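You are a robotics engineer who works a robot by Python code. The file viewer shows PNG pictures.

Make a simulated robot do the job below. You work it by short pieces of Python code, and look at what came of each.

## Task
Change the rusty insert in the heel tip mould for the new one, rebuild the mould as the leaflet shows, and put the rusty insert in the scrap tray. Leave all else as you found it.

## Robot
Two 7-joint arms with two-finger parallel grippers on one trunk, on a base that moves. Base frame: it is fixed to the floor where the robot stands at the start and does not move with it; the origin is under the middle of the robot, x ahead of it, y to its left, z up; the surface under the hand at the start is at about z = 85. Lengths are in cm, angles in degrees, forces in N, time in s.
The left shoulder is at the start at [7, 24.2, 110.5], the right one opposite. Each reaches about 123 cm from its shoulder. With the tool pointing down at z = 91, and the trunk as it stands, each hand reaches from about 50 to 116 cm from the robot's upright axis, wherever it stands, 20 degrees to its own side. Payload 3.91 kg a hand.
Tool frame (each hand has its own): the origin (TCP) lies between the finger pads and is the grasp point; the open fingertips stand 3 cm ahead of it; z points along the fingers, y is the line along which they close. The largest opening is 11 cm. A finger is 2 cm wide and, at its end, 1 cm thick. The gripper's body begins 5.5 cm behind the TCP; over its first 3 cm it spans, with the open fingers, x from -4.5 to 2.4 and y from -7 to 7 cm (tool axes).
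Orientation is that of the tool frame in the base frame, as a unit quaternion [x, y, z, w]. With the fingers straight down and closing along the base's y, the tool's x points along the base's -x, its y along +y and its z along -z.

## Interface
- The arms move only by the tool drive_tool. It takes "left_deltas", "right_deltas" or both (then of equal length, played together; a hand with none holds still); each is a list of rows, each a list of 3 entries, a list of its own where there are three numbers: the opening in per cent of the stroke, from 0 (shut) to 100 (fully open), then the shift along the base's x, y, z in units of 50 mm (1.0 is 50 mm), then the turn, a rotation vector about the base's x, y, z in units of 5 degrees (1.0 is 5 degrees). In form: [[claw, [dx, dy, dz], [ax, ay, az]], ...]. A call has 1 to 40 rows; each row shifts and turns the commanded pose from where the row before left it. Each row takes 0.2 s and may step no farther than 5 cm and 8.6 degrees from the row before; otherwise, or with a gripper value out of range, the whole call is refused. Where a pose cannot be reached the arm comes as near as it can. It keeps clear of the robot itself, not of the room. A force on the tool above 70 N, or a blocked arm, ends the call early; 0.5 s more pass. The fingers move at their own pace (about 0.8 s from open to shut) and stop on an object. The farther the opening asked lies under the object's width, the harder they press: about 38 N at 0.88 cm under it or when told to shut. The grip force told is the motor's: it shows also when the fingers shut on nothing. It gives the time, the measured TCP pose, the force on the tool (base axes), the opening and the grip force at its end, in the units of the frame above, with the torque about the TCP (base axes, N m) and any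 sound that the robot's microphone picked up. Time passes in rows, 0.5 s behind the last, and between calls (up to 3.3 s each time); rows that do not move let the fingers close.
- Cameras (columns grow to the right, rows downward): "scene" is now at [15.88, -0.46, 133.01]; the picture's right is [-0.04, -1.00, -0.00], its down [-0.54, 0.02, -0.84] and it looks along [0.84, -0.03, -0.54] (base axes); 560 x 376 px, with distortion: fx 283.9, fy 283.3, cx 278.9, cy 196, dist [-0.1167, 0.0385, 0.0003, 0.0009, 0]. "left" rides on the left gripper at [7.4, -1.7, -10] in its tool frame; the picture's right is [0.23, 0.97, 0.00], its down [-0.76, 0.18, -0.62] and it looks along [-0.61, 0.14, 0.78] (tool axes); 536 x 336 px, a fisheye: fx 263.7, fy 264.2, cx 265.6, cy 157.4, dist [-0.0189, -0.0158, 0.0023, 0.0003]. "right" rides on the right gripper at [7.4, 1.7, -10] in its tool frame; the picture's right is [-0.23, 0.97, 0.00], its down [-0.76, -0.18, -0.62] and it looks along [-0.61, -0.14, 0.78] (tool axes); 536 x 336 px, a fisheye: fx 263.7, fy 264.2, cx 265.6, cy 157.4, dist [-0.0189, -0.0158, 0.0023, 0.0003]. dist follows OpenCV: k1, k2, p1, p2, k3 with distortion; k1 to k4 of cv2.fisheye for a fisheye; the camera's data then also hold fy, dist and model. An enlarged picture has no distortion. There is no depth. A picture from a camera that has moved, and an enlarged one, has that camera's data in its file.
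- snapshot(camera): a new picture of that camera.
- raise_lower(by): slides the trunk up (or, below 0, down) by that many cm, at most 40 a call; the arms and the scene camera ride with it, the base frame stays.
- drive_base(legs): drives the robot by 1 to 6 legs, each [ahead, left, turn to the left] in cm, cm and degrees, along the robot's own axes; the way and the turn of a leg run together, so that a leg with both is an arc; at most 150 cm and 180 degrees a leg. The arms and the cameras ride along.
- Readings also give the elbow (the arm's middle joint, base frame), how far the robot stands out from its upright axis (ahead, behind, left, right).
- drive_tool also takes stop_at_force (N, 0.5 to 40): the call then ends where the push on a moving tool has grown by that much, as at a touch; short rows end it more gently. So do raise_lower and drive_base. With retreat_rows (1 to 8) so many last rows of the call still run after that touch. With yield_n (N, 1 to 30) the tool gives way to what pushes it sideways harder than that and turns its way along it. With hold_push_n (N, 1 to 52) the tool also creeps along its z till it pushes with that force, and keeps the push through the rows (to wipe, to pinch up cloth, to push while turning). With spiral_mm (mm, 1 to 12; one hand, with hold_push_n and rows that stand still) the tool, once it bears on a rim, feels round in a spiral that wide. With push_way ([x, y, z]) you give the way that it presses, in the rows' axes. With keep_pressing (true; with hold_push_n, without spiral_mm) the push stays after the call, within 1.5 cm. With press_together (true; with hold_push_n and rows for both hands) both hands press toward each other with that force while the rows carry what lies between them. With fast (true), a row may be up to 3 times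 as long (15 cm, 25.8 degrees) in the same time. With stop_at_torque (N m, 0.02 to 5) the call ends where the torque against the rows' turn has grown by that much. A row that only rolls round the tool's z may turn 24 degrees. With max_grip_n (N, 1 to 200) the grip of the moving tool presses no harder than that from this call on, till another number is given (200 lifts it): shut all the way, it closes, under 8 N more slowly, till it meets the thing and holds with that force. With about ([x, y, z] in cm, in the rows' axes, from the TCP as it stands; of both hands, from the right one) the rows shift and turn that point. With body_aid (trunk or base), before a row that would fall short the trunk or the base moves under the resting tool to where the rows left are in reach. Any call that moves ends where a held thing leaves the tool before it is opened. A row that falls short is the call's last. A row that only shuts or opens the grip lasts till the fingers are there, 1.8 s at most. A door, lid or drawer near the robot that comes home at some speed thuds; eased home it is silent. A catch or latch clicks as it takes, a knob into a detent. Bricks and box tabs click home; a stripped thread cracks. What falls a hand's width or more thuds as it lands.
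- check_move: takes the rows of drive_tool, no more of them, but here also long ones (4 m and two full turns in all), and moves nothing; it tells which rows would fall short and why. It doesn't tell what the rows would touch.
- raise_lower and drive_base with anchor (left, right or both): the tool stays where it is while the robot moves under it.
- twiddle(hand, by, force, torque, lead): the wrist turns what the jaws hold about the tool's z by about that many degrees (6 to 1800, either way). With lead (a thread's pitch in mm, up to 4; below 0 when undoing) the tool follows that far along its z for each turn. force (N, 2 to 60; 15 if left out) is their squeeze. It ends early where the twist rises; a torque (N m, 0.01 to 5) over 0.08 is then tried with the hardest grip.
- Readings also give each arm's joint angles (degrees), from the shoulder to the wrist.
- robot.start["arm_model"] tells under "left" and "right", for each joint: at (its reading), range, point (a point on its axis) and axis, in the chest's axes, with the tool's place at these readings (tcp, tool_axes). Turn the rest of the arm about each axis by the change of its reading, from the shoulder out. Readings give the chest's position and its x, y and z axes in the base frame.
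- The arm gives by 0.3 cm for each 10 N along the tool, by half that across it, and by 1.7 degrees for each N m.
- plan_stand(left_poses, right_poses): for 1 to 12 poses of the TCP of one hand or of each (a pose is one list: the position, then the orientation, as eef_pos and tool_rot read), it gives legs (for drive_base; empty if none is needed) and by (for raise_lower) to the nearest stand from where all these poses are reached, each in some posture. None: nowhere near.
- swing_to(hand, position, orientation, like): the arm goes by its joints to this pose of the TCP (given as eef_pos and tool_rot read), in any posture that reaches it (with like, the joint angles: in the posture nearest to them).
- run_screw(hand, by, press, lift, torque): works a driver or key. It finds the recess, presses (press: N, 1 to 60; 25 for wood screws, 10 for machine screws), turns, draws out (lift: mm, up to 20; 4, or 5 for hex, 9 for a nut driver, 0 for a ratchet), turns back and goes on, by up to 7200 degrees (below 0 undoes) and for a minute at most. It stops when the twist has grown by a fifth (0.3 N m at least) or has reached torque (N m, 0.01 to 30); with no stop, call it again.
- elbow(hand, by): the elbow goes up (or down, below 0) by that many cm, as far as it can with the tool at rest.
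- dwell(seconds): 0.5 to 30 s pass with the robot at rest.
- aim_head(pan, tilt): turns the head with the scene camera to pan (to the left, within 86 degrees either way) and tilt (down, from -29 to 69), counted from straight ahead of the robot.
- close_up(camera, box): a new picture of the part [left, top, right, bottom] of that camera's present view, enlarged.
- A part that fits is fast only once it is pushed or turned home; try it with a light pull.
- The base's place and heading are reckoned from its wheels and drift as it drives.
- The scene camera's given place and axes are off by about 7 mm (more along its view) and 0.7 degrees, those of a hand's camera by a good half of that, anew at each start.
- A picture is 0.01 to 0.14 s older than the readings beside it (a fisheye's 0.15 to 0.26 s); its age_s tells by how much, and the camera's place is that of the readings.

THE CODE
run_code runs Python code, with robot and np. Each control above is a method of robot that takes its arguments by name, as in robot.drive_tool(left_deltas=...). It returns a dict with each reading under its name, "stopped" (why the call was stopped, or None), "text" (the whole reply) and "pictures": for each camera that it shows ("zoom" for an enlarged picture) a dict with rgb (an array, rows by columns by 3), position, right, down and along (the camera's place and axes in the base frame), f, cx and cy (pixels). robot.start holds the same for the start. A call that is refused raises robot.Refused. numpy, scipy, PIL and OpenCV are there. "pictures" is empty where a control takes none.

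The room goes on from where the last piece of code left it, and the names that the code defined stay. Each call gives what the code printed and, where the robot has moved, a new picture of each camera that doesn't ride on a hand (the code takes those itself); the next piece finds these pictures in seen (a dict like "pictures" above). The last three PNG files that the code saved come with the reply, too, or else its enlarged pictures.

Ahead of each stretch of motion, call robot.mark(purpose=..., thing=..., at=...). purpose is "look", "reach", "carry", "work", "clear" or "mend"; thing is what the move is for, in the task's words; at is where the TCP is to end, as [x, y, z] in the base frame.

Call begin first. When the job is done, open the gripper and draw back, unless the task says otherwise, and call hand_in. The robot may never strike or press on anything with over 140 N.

Request:
begin()

```text
The code runs in /workdir/runs/start0.
time_s: 0.0
left_eef_pos: [72.2, 21.52, 105.26]
left_tool_rot: [0.0, 1.0, 0.001, 0.0]
left_wrist_force: [-0.1, -0.3, 0.5]
left_ft_torque: [-0.02, -0.01, -0.02]
left_width: 11.0
left_grip_force: 0.1
left_joint angles: [77.3, 44.4, -57.0, 110.0, 88.8, -115.4, 62.6]
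left_elbow: [47.35, 59.85, 103.49]
right_eef_pos: [70.42, -33.84, 110.0]
right_tool_rot: [0.001, 1.0, -0.001, 0.0]
right_wrist_force: [-0.5, 0.6, -0.5]
right_ft_torque: [-0.01, 0.03, -0.03]
right_width: 11.01
right_grip_force: 0.0
right_joint angles: [81.8, 56.5, -57.6, 110.1, 94.3, -115.3, 53.2]
right_elbow: [39.57, -67.75, 107.68]
trunk travel left (down, up): [-55.0, 39.0]
robot x, y, heading: [-0.04, -0.49, 0.0]
stands out: [78.6, 27.0, 69.4, 77.3]
chest position: [1.11, -0.03, 110.4]
chest axes: [[1.0, 0.0, -0.0095], [0.0, 1.0, 0.0008], [0.0095, -0.0008, 1.0]]
head pan, tilt: [-2.1, 32.4]
at 0 s; pictures: scene
```

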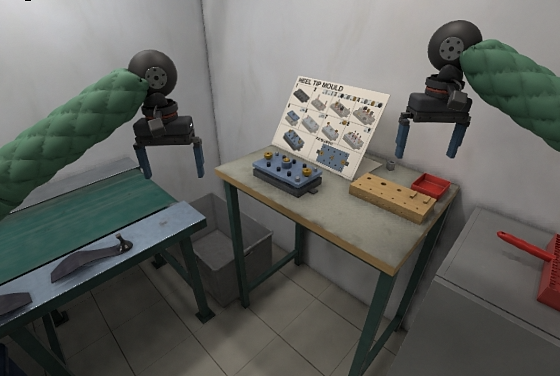

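```python
print(robot.start.keys())
from PIL import Image
def save(p,name,scale=1):
    im=Image.fromarray(p['rgb'])
    if scale!=1: im=im.resize((int(im.width*scale),int(im.height*scale)),Image.LANCZOS)
    im.save(name)
r=robot.close_up(camera='scene',box=[270,70,400,185]); print(r['text']); save(r['pictures']['zoom'],'a.png')
r=robot.close_up(camera='scene',box=[240,135,340,205]); save(r['pictures']['zoom'],'b.png')
r=robot.close_up(camera='scene',box=[340,150,460,230]); save(r['pictures']['zoom'],'c.png')
print(r['pictures']['zoom']['rgb'].shape)
print(robot.start['arm_model'])
```

```text
dict_keys(['stopped', 'text', 'time_s', 'left_eef_pos', 'left_tool_rot', 'left_wrist_force', 'left_ft_torque', 'left_width', 'left_grip_force', 'left_joint angles', 'left_elbow', 'right_eef_pos', 'right_tool_rot', 'right_wrist_force', 'right_ft_torque', 'right_width', 'right_grip_force', 'right_joint angles', 'right_elbow', 'trunk travel left (down, up)', 'robot x, y, heading', 'stands out', 'chest position', 'chest axes', 'head pan, tilt', 'pictures', 'arm_model'])
3.11 times; it has an f, cx and cy of its own
(375, 560, 3)
{'left': {'at': [77.26, 44.43, -56.99, 110.03, 88.84, -115.36, 62.58], 'range': [[-66.0, 170.0], [-23.0, 147.0], [-147.0, 147.0], [2.0, 144.0], [-164.0, 164.0], [-115.0, 115.0], [-172.0, 172.0]], 'point': [[5.95, 15.68, 0.12], [5.95, 24.34, 0.11], [17.27, 35.69, -2.35], [46.25, 59.97, -6.56], [56.08, 48.84, 0.4], [69.94, 21.61, 15.2], [70.04, 21.61, 9.7]], 'axis': [[0.0, -1.0, 0.0008], [0.2113, 0.0008, 0.9774], [-0.698, -0.6999, 0.1515], [0.1955, -0.3897, -0.8999], [-0.4083, 0.802, -0.436], [-0.8875, -0.4605, -0.0159], [-0.0181, 0.0003, 0.9998]], 'slides': [False, False, False, False, False, False, False], 'tcp': [70.29, 21.61, -3.8], 'tool_axes': [[-0.9998,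 0.0, -0.0181], [0.0, 1.0, -0.0003], [0.0181, -0.0003, -0.9998]]}, 'right': {'at': [81.8, 56.45, -57.59, 110.07, 94.26, -115.27, 53.2], 'range': [[-66.0, 170.0], [-23.0, 147.0], [-147.0, 147.0], [2.0, 144.0], [-164.0, 164.0], [-115.0, 115.0], [-172.0, 172.0]], 'point': [[5.95, -15.5, 0.14], [5.95, -24.16, 0.15], [14.84, -37.68, -1.03], [38.42, -67.5, -2.17], [49.84, -58.24, 5.09], [67.98, -33.65, 19.88], [68.07, -33.65, 14.38]], 'axis': [[0.0, -1.0, 0.0008], [-0.1332, -0.0008, -0.9911], [0.5477, -0.8335, -0.073], [-0.3303, -0.2955, 0.8964], [0.5341, 0.7245, 0.4356], [0.8006, -0.599, 0.0147], [0.0175, -0.001, -0.9998]], 'slides': [False, False, False, False, False, False, False], 'tcp': [68.31, -33.67, 0.88], 'tool_axes': [[-0.9998, 0.0001, -0.0175], [0.0001, 1.0, -0.001], [0.0175, -0.001, -0.9998]]}}
at 0 s; pictures: a.png, b.png, c.png
```

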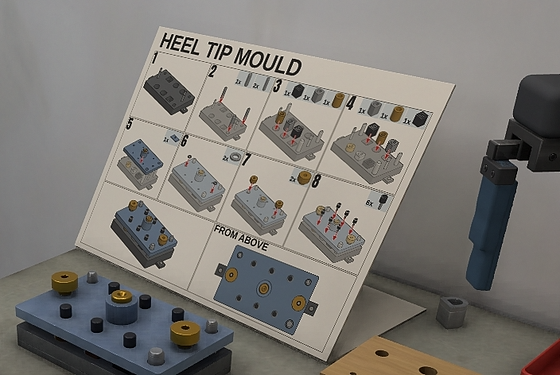

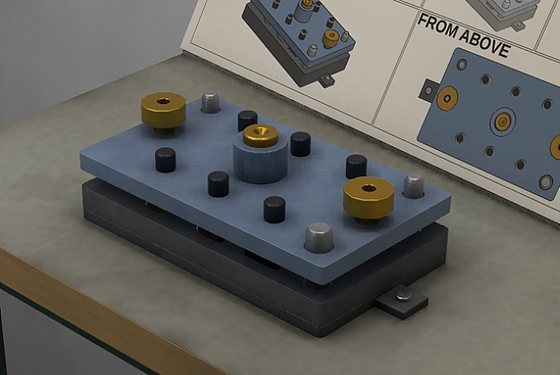

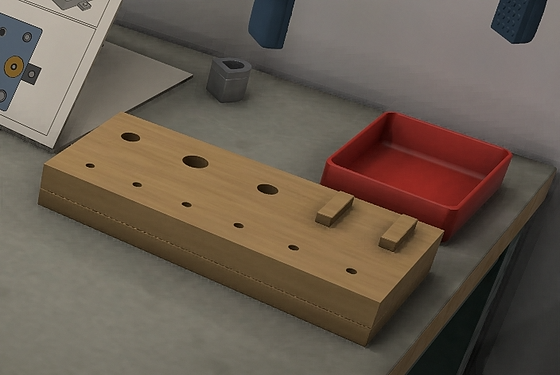

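```python
def cu(cam,box,name,scale=1):
    r=robot.close_up(camera=cam,box=box); p=r['pictures']['zoom']; save(p,name,scale); return p
cu('scene',[285,80,345,120],'a.png',2)
cu('scene',[325,88,385,128],'b.png',2)
cu('scene',[280,100,340,140],'c.png',2)
```

```text
at 0 s; pictures: a.png, b.png, c.png
```

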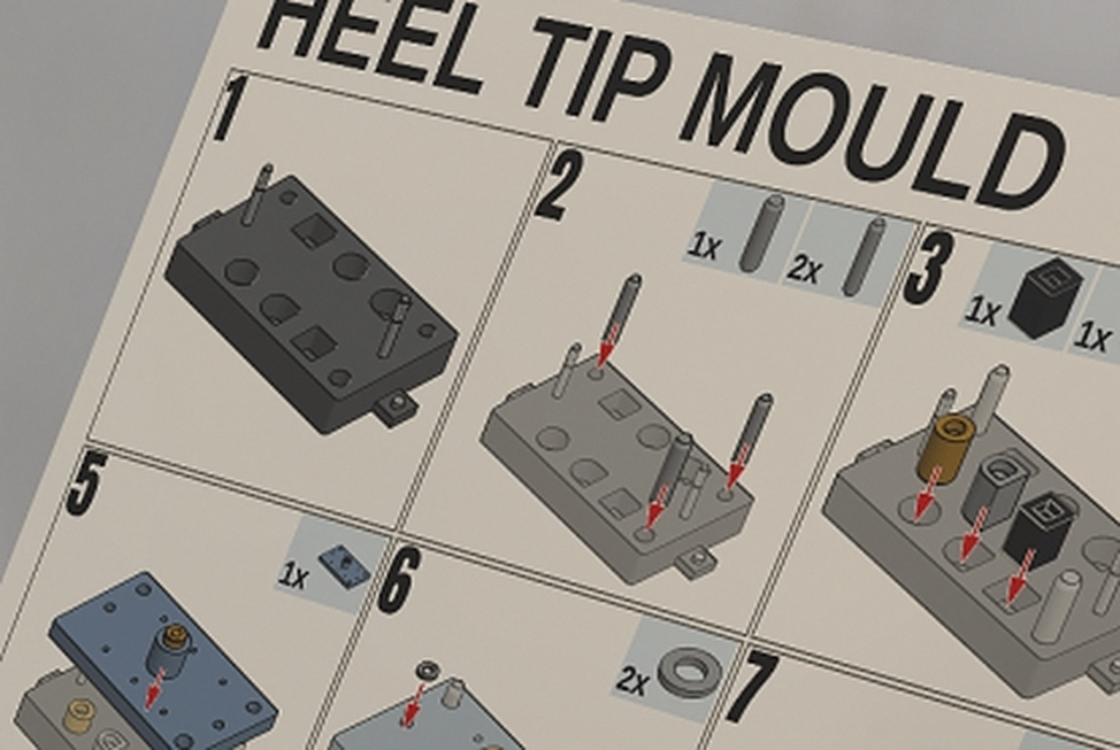

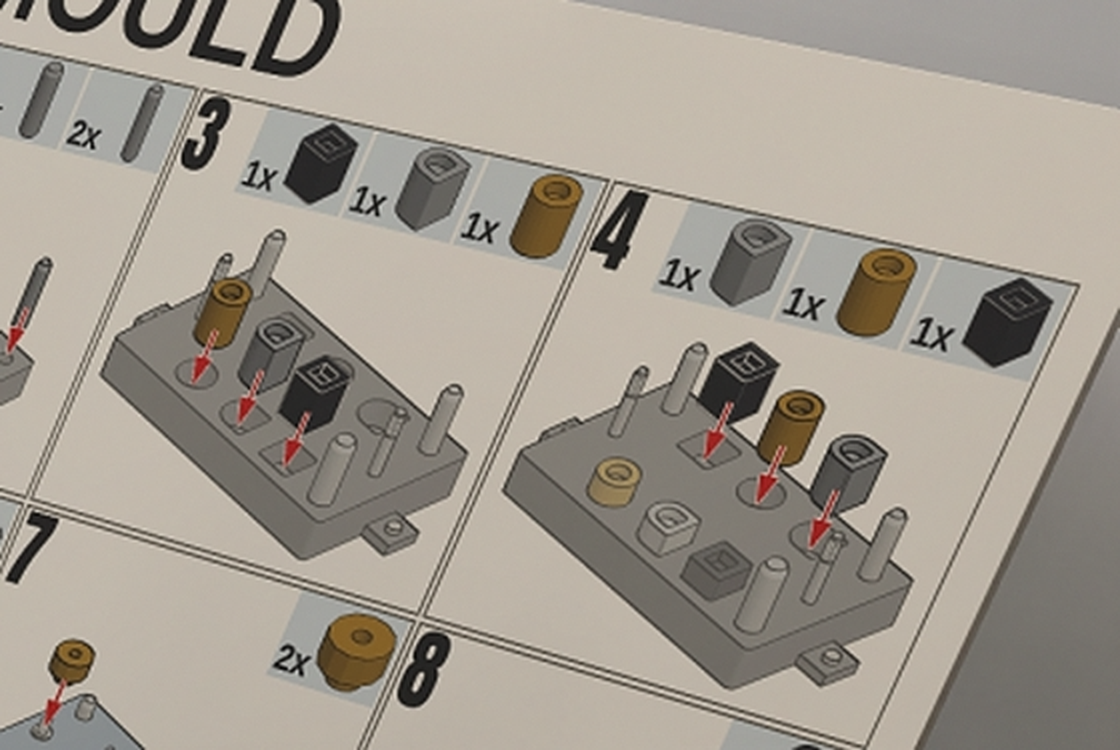

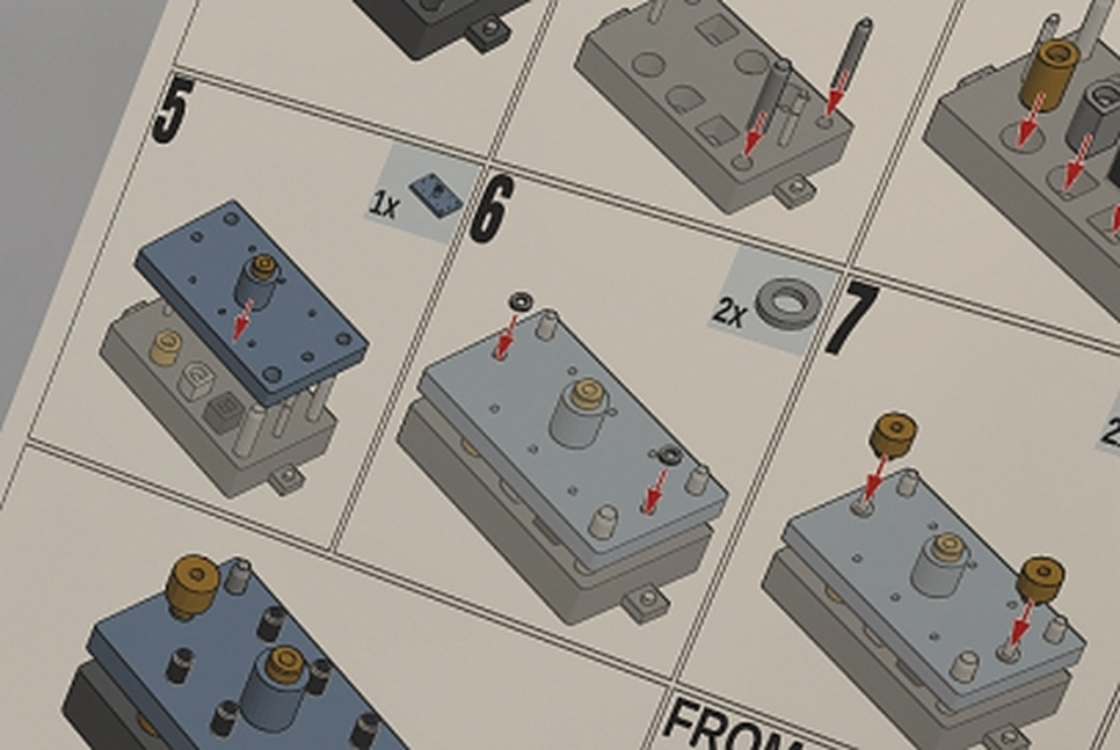

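```python
cu('scene',[315,115,375,155],'a.png',2)
cu('scene',[275,125,365,185],'b.png',2)
cu('scene',[248,145,328,199],'c.png',2)
```

```text
at 0 s; pictures: a.png, b.png, c.png
```

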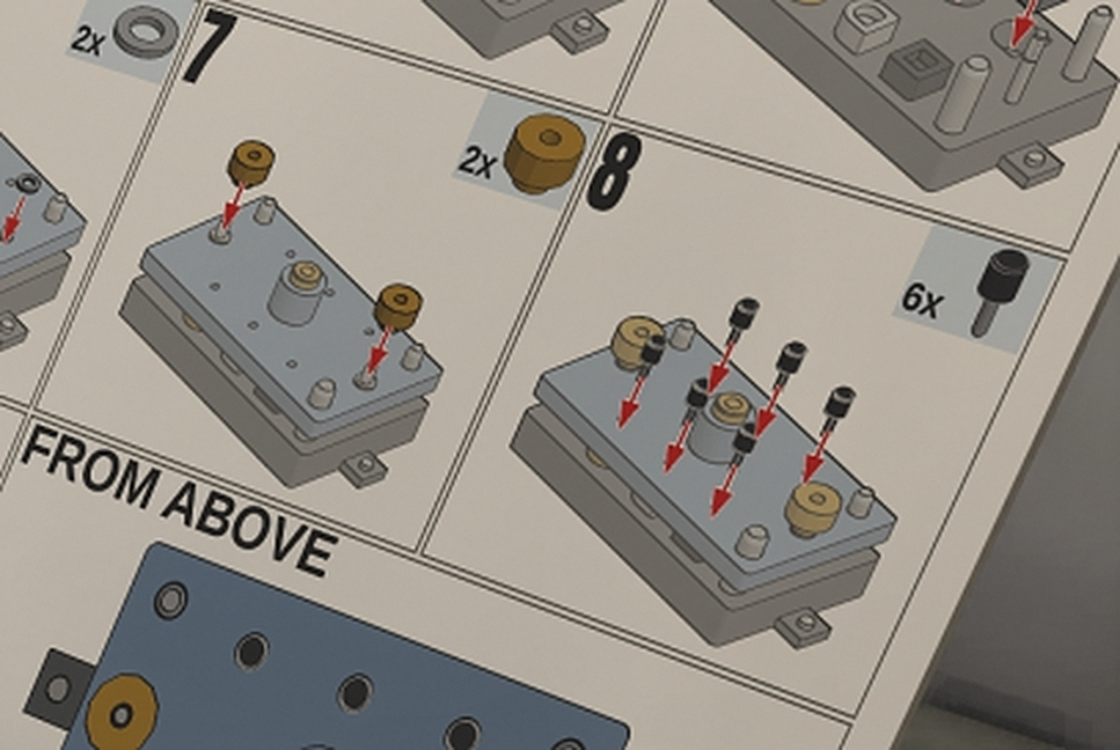

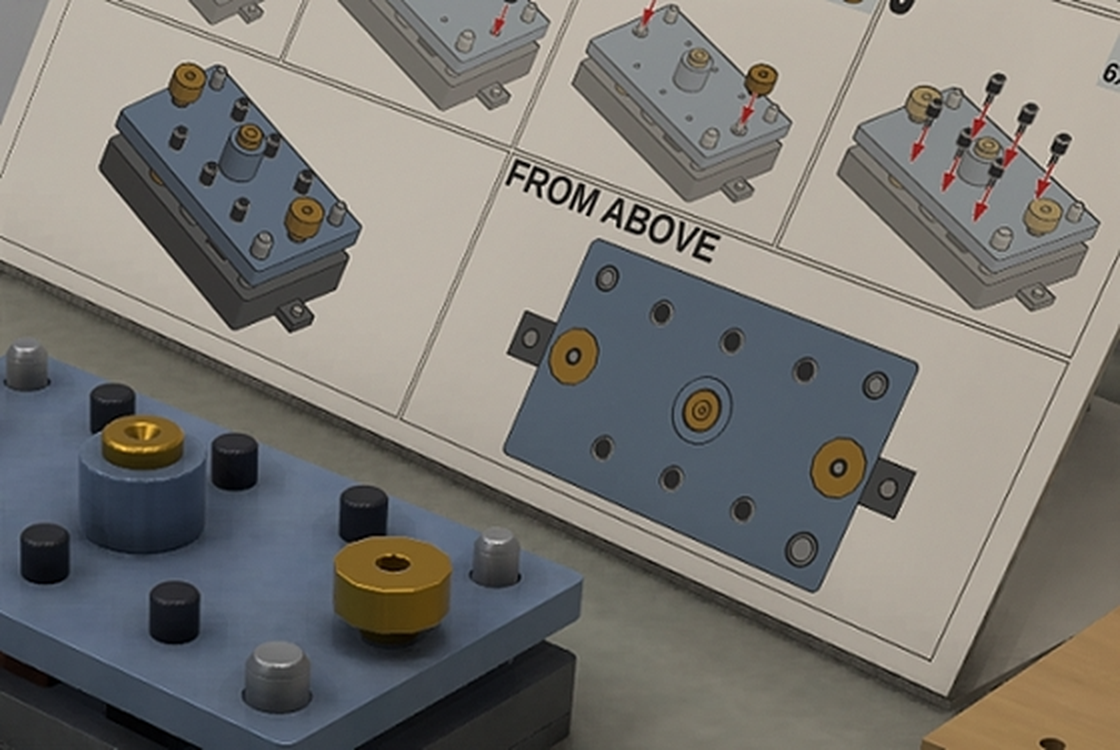

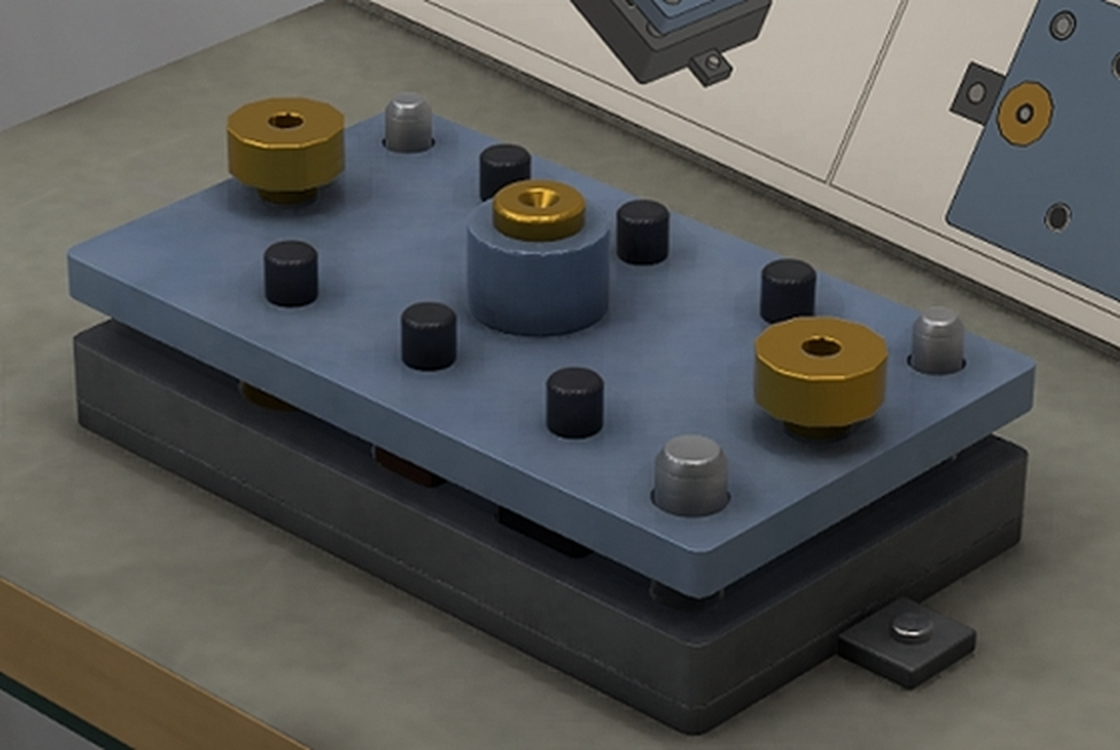

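```python
S0=robot.snapshot(camera='scene')['pictures']['scene']
L0=robot.snapshot(camera='left')['pictures']['left']
R0=robot.snapshot(camera='right')['pictures']['right']
for p in (S0,L0,R0): print({k:v for k,v in p.items() if k!='rgb'})
save(S0,'a.png',2);save(L0,'b.png',2);save(R0,'c.png',2)
```

```text
{'position': array([ 15.88,  -0.46, 133.01]), 'right': array([-3.670e-02, -9.993e-01, -5.000e-04]), 'down': array([-0.5441,  0.0204, -0.8388]), 'along': array([ 0.8382, -0.0306, -0.5445]), 'f': 283.9, 'cx': 278.9, 'cy': 196.0, 'fy': 283.3, 'dist': array([-0.1167,  0.0385,  0.0003,  0.0009,  0.    ]), 'model': 'radial', 'age_s': 0.05}
{'position': array([ 64.85,  19.72, 115.2 ]), 'right': array([-2.264e-01,  9.740e-01,  9.000e-04]), 'down': array([0.763 , 0.1768, 0.6217]), 'along': array([ 0.6054,  0.1415, -0.7832]), 'f': 263.7, 'cx': 265.6, 'cy': 157.4, 'fy': 264.2, 'dist': array([-0.0189, -0.0158,  0.0023,  0.0003]), 'model': 'fisheye', 'age_s': 0.167}
{'position': array([ 63.12, -32.14, 119.83]), 'right': array([ 2.265e-01,  9.740e-01, -8.000e-04]), 'down': array([ 0.7627, -0.1769,  0.6222]), 'along': array([ 0.6059, -0.1415, -0.7829]), 'f': 263.7, 'cx': 265.6, 'cy': 157.4, 'fy': 264.2, 'dist': array([-0.0189, -0.0158,  0.0023,  0.0003]), 'model': 'fisheye', 'age_s': 0.231}
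at 0 s; pictures: a.png, b.png, c.png
```

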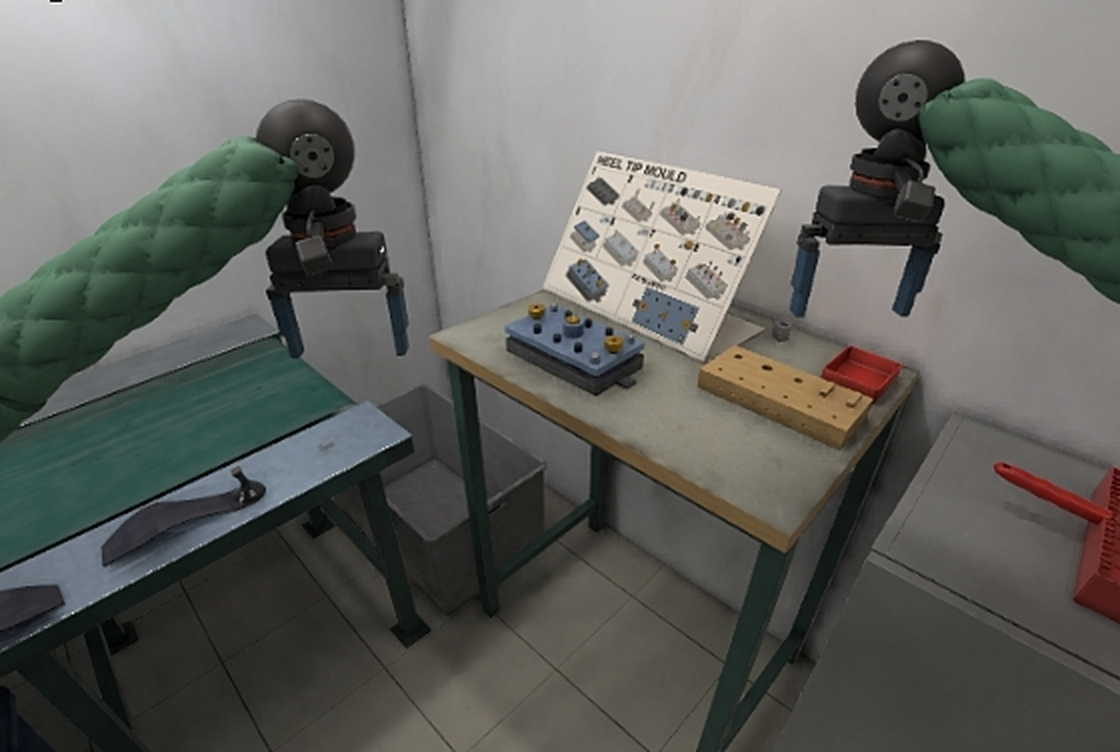

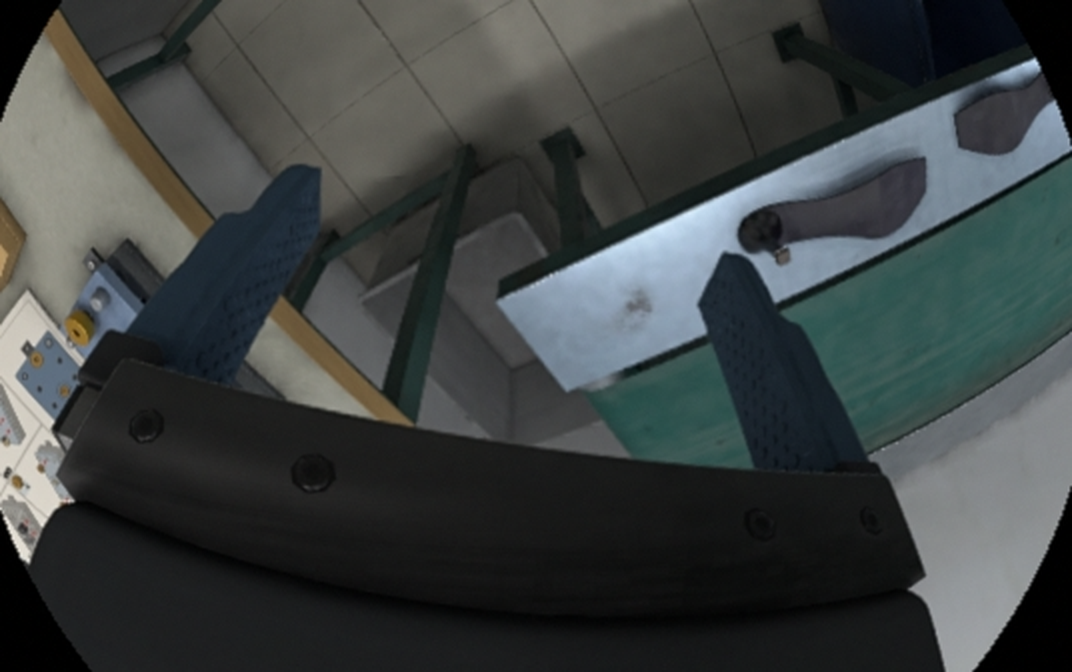

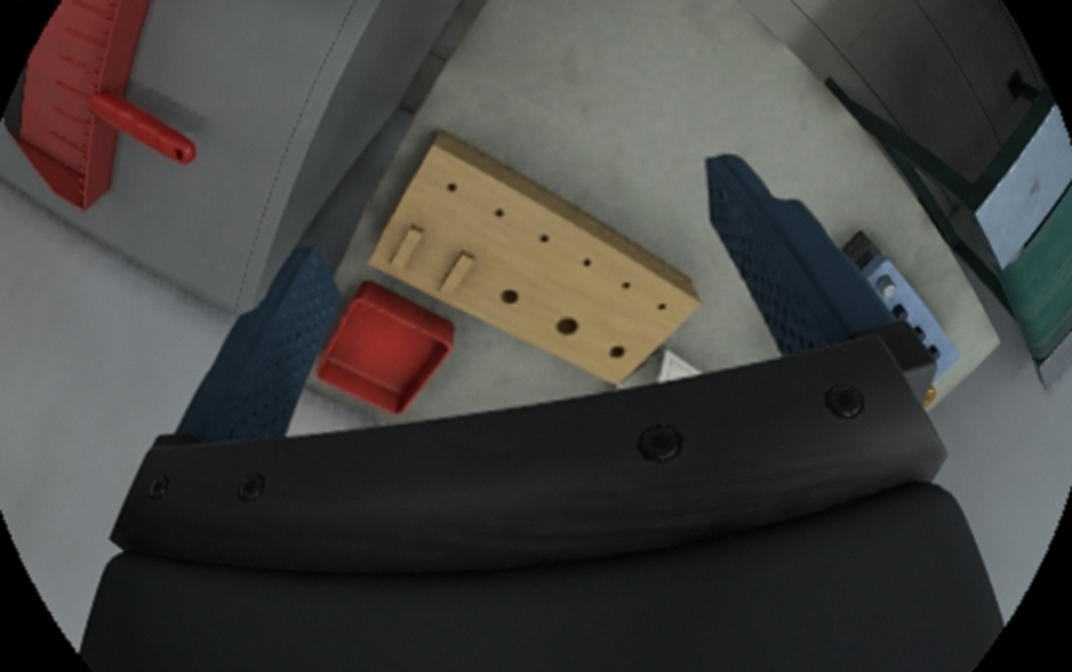

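```python
import cv2
from scipy.spatial.transform import Rotation as Rot
from scipy.optimize import least_squares
np.set_printoptions(precision=2,suppress=True,linewidth=160)
def Kof(p): return np.array([[p['f'],0,p['cx']],[0,p.get('fy',p['f']),p['cy']],[0,0,1.]])
def Rof(p):
    M=np.array([p['right'],p['down'],p['along']],float).T
    u,s,v=np.linalg.svd(M); return u@v
def ray(p,uv):
    uv=np.array(uv,float).reshape(-1,1,2)
    m=p.get('model')
    if m=='fisheye': n=cv2.fisheye.undistortPoints(uv,Kof(p),np.array(p['dist'],float))
    elif m=='radial': n=cv2.undistortPointsIter(uv,Kof(p),np.array(p['dist'],float),None,None,(3,50,1e-9))
    else: n=cv2.undistortPoints(uv,Kof(p),None)
    n=n.reshape(-1,2); d=np.c_[n,np.ones(len(n))]@Rof(p).T
    d/=np.linalg.norm(d,axis=1)[:,None]
    return d[0] if len(d)==1 else d
def onz(p,uv,z):
    d=ray(p,uv); o=np.array(p['position'],float)
    t=(z-o[2])/d[...,2]
    return o+d*(t[...,None] if d.ndim>1 else t)
def proj(p,X):
    X=np.array(X,float).reshape(-1,3)
    c=(X-np.array(p['position']))@Rof(p)
    m=p.get('model')
    if m=='fisheye': uv,_=cv2.fisheye.projectPoints(c.reshape(-1,1,3),np.zeros(3),np.zeros(3),Kof(p),np.array(p['dist'],float))
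    else: uv,_=cv2.projectPoints(c.reshape(-1,1,3),np.zeros(3),np.zeros(3),Kof(p),np.array(p['dist'],float) if m=='radial' else None)
    uv=uv.reshape(-1,2)
    return uv[0] if len(uv)==1 else uv
def tri(obs):
    A=np.zeros((3,3));b=np.zeros(3);rs=[]
    for p,uv in obs:
        d=ray(p,uv);M=np.eye(3)-np.outer(d,d);A+=M;b+=M@p['position'];rs.append((M,p['position']))
    X=np.linalg.solve(A,b)
    return X,max(np.linalg.norm(M@(X-o)) for M,o in rs)
h=lambda u,v:((u+.5)/2-.5,(v+.5)/2-.5)
for n,a,b in [('blk corner',(845,429),(440,133)),('blk c2',(874,400),(372,262)),('blk c3',(699,366),(700,301)),('blk c4',(732,346),(617,383)),('big',(767,368),(567,326)),('tablecorner',(430,336),(999,343))]:
    print(n,tri([(S0,h(*a)),(R0,h(*b))]))
for n,a in [('TL',(430,336)),('TR',(789,541)),('TRb',(920,372)),('new',(780,338)),('leafL',(545,290)),('leafR',(705,361)),('mFR',(597,397)),('mFL',(507,351)),('mBR',(643,371)),('tray',(862,385))]:
    print(n,onz(S0,h(*a),85))
for n,a in [('cab',(868,553)),('cab2',(951,413)),('conv',(412,436)),('conv2',(0,645))]:
    print(n,onz(S0,h(*a),85))
print(tri([(S0,h(412,436)),(L0,h(498,298))]))
print(tri([(S0,h(951,413)),(R0,h(245,318))]))
```

```text
blk corner (array([ 71.54, -39.54,  90.31]), np.float64(0.09903329623535063))
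blk c2 (array([ 79.34, -47.66,  89.46]), np.float64(0.16246743815817766))
blk c3 (array([ 88.55, -24.74,  89.6 ]), np.float64(0.5133139742909504))
blk c4 (array([ 96.1 , -32.14,  89.01]), np.float64(0.34263472705832265))
big (array([ 88.34, -35.16,  89.5 ]), np.float64(0.17910181853643334))
tablecorner (array([108.08,  19.43,  85.56]), np.float64(0.3473364955173416))
TL [109.93  19.89  85.  ]
TR [ 58.06 -27.98  85.  ]
TRb [ 93.98 -65.61  85.  ]
new [106.91 -45.06  85.  ]
leafL [130.72  -1.77  85.  ]
leafR [ 98.77 -28.62  85.  ]
mFR [88.3  -9.04 85.  ]
mFL [103.52   5.35  85.  ]
mBR [ 95.8  -17.39  85.  ]
tray [ 90.2  -52.88  85.  ]
cab [ 55.69 -36.34  85.  ]
cab2 [ 81.73 -63.46  85.  ]
conv [79.36 17.73 85.  ]
conv2 [46.67 52.88 85.  ]
(array([98.06, 23.46, 70.64]), np.float64(0.3774965589567212))
(array([ 86.2 , -67.91,  81.78]), np.float64(0.15944746218770256))
at 0 s; pictures: none, as the robot has not moved
```

```python
robot.mark(purpose='look',thing='floor in front of the table',at=[70.4,-33.8,110.0])
r=robot.aim_head(pan=0,tilt=52)
print(r['text'])
S1=robot.snapshot(camera='scene')['pictures']['scene']; save(S1,'a.png',2)
```

```text
time_s: 1.2
left_eef_pos: [72.23, 21.54, 105.23]
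left_tool_rot: [0.0, 1.0, 0.001, 0.0]
left_wrist_force: [0.0, 0.0, -0.1]
left_ft_torque: [0.02, -0.03, 0.0]
left_width: 11.0
left_grip_force: 0.1
left_joint angles: [77.3, 44.4, -57.0, 110.0, 88.8, -115.4, 62.5]
left_elbow: [47.35, 59.85, 103.49]
right_eef_pos: [70.45, -33.83, 110.02]
right_tool_rot: [0.001, 1.0, 0.0, 0.0]
right_wrist_force: [-0.2, 0.3, -0.1]
right_ft_torque: [0.02, 0.01, 0.0]
right_width: 11.01
right_grip_force: 0.1
right_joint angles: [81.8, 56.4, -57.6, 110.0, 94.3, -115.3, 53.2]
right_elbow: [39.57, -67.75, 107.68]
trunk travel left (down, up): [-55.0, 39.0]
robot x, y, heading: [-0.04, -0.49, 0.0]
stands out: [78.6, 27.0, 69.4, 77.3]
chest position: [1.11, -0.03, 110.4]
chest axes: [[1.0, 0.0, -0.0095], [0.0, 1.0, 0.0008], [0.0095, -0.0008, 1.0]]
head pan, tilt: [-0.1, 51.9]
at 1 s; pictures: scene, a.png
```

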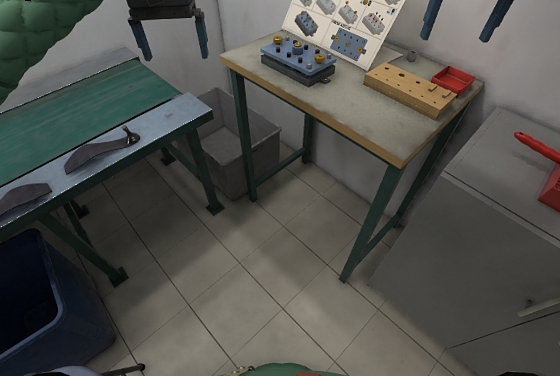

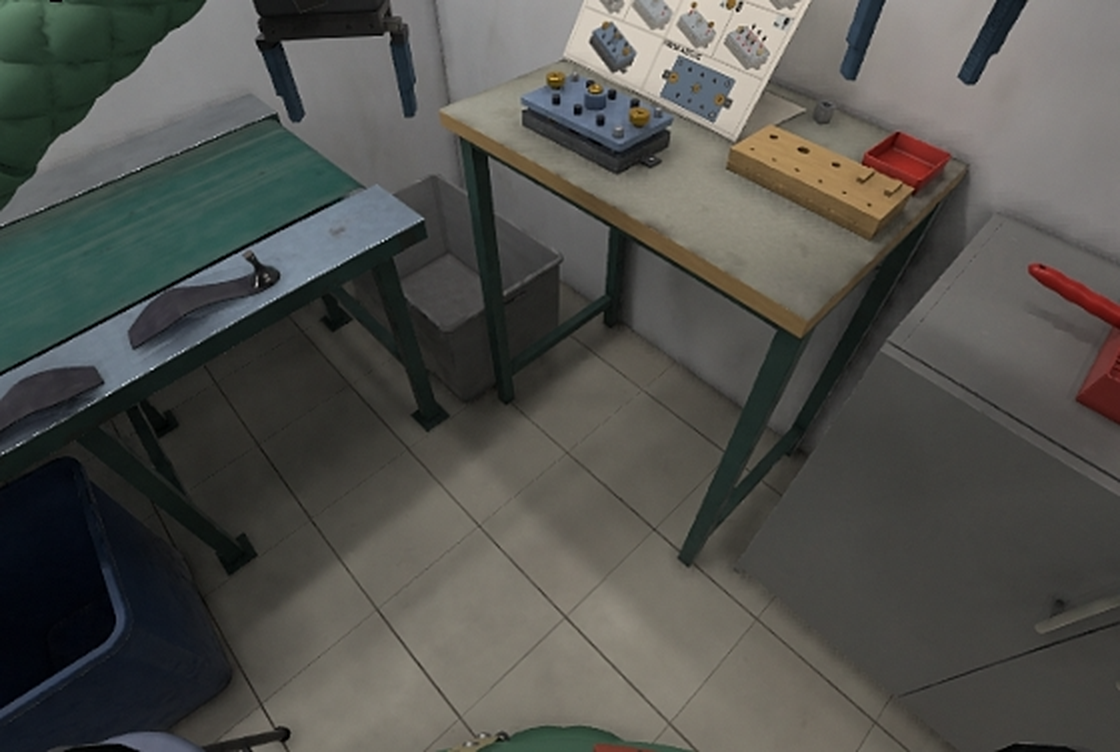

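```python
for n,a,z in [('bin foot',(232,675),0),('bin rim',(125,630),50),('bin rim',(125,630),40),('rod',(285,735),0),('rod',(285,735),30),('rod',(285,735),60),('rod',(285,735),90),('lav',(190,745),50),('conv foot',(245,560),0),('conv foot',(437,420),0),('table foot',(686,563),0),('table foot',(506,402),0),('cab',(738,570),0)]:
    print(n,z,onz(S1,h(*a),z))
cu('scene',[0,256,180,376],'a.png',2)
cu('scene',[180,276,330,376],'b.png',2)
print(S1['position'])
```

```text
bin foot 0 [36.41 71.34  0.  ]
bin rim 50 [33.16 61.76 50.  ]
bin rim 40 [35.52 69.5  40.  ]
rod 0 [25.23 56.35  0.  ]
rod 30 [22.7  43.32 30.  ]
rod 60 [20.17 30.29 60.  ]
rod 90 [17.64 17.26 90.  ]
lav 50 [19.38 46.75 50.  ]
conv foot 0 [62.75 76.5   0.  ]
conv foot 0 [104.63  33.87   0.  ]
table foot 0 [ 63.04 -30.38   0.  ]
table foot 0 [110.9   14.81   0.  ]
cab 0 [ 61.07 -42.61   0.  ]
[ 14.26  -0.11 130.  ]
at 1 s; pictures: a.png, b.png
```

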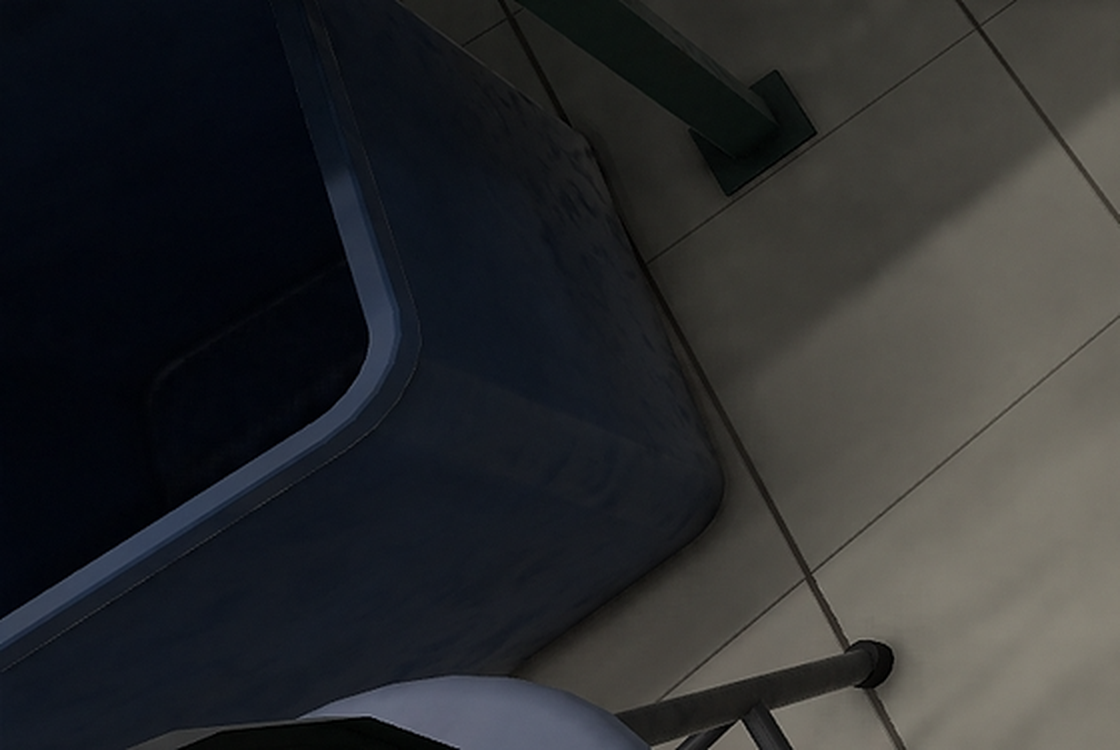

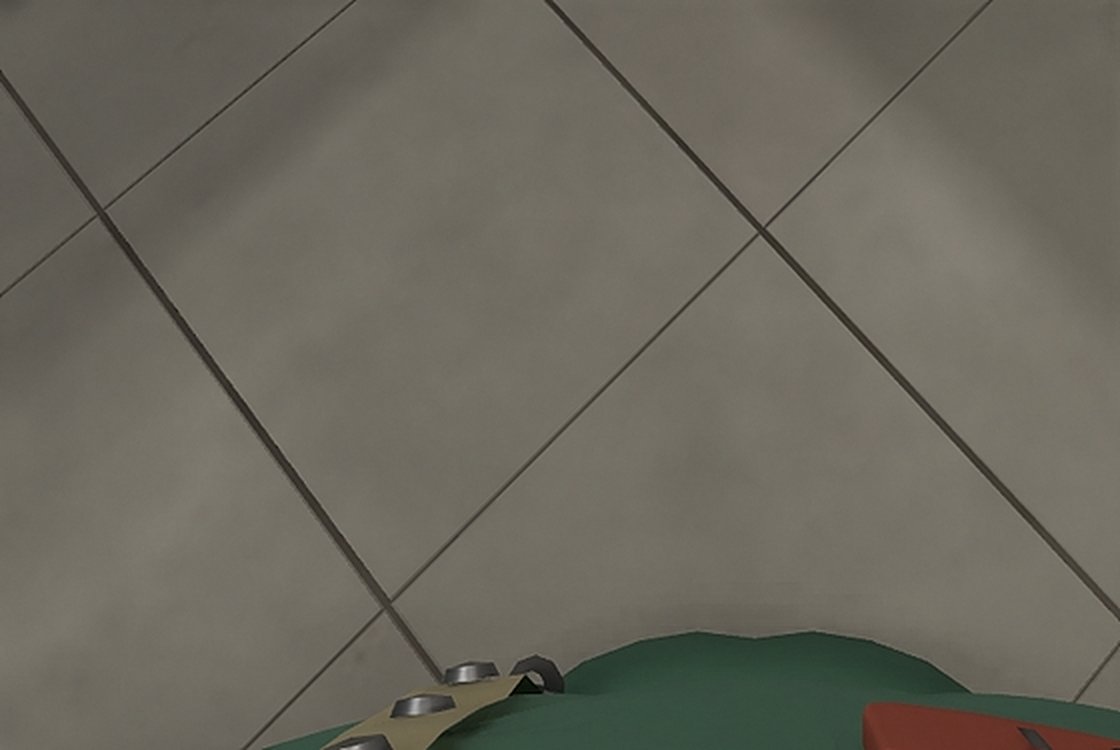

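```python
robot.mark(purpose='reach',thing='heel tip mould',at=[83,-48,110])
r=robot.drive_base(legs=[[29,14,-22]])
print(r['text'])
S2=robot.snapshot(camera='scene')['pictures']['scene']; save(S2,'a.png',2)
L2=robot.snapshot(camera='left')['pictures']['left']; save(L2,'b.png',2)
R2=robot.snapshot(camera='right')['pictures']['right']; save(R2,'c.png',2)
```

```text
time_s: 4.9
left_eef_pos: [105.86, -0.08, 105.22]
left_tool_rot: [0.194, 0.981, 0.001, -0.001]
left_wrist_force: [0.4, 0.4, -0.3]
left_ft_torque: [-0.01, 0.01, -0.02]
left_width: 11.0
left_grip_force: 0.1
left_joint angles: [77.3, 44.4, -57.0, 110.1, 88.9, -115.4, 62.6]
left_elbow: [97.35, 45.2, 103.26]
right_eef_pos: [83.1, -50.43, 109.95]
right_tool_rot: [0.195, 0.981, 0.002, -0.001]
right_wrist_force: [-0.7, 0.2, 0.0]
right_ft_torque: [0.01, 0.03, 0.0]
right_width: 11.01
right_grip_force: 0.0
right_joint angles: [81.8, 56.5, -57.5, 110.1, 94.4, -115.3, 53.3]
right_elbow: [41.86, -69.81, 107.98]
trunk travel left (down, up): [-55.0, 39.0]
robot x, y, heading: [31.37, 7.62, -22.2]
stands out: [78.5, 27.0, 69.4, 77.4]
chest position: [31.84, 7.19, 110.37]
chest axes: [[0.9246, -0.3809, -0.0092], [0.3809, 0.9246, 0.001], [0.0081, -0.0044, 1.0]]
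head pan, tilt: [-0.1, 51.9]
at 5 s; pictures: scene, a.png, b.png, c.png
```

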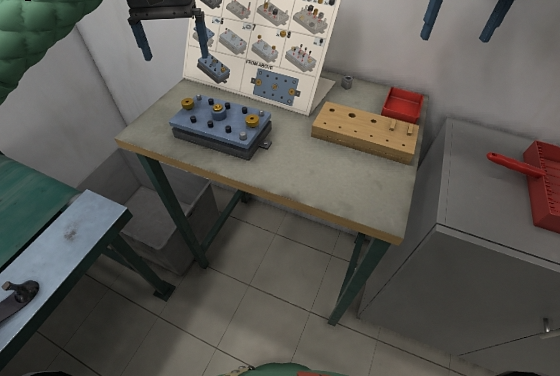

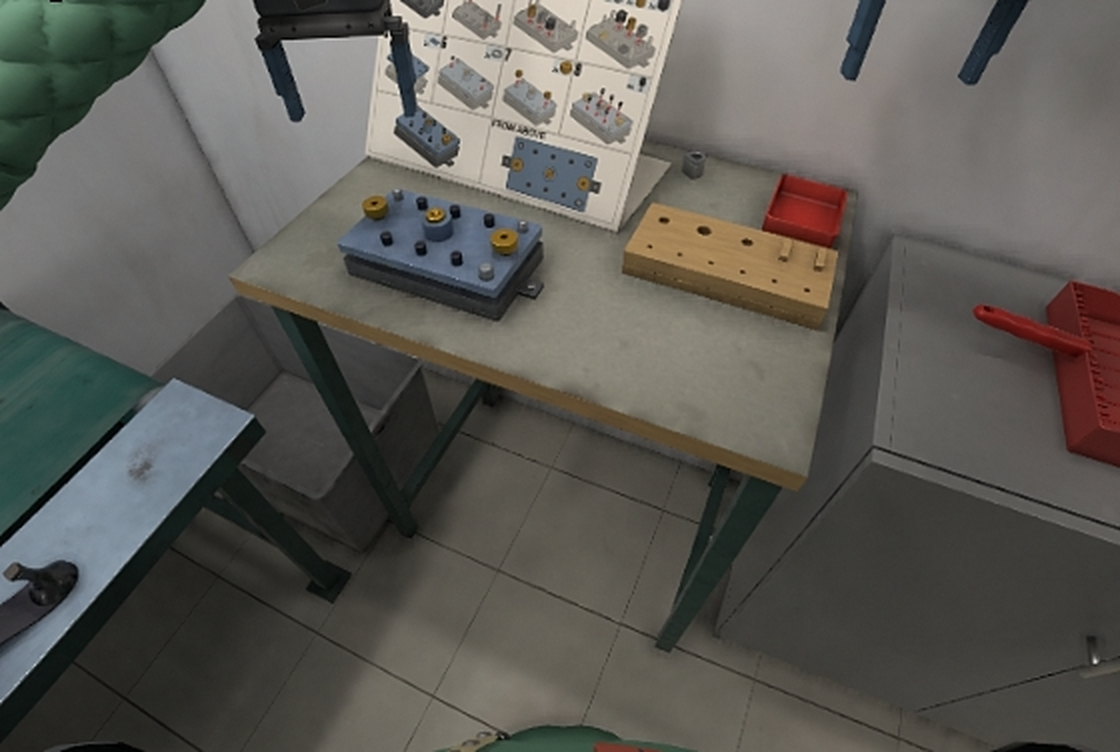

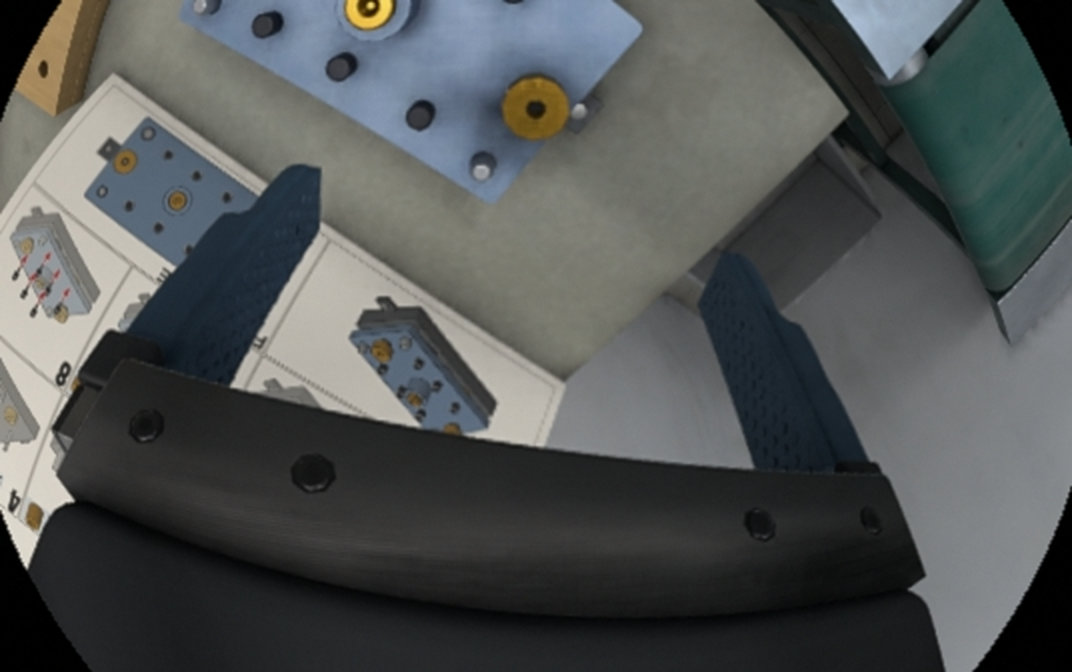

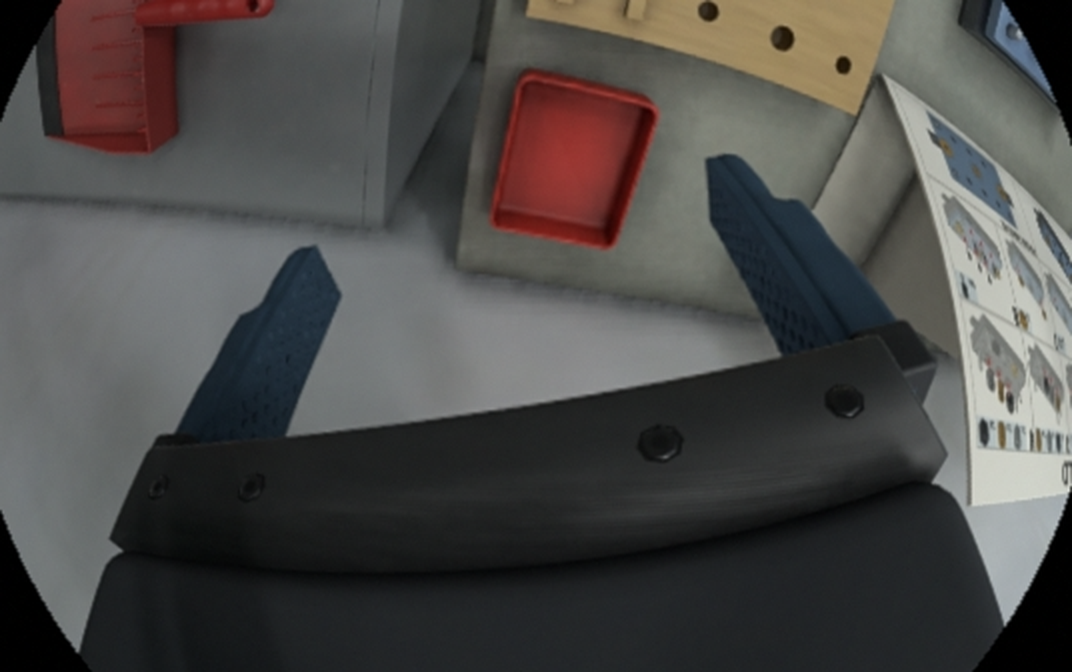

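```python
Sm=cu('scene',[165,88,277,163],'a.png',2)
Sb=cu('scene',[305,88,425,168],'b.png',2)
Sn=cu('scene',[325,68,370,98],'c.png',2)
print({k:v for k,v in Sm.items() if k!='rgb'})
```

```text
{'position': array([ 44.07,   2.16, 130.01]), 'right': array([-0.38, -0.92, -0.  ]), 'down': array([-0.73,  0.3 , -0.61]), 'along': array([ 0.56, -0.23, -0.79]), 'f': 1348.9, 'cx': 565.1, 'cy': 532.9, 'age_s': 0.051}
at 5 s; pictures: a.png, b.png, c.png
```

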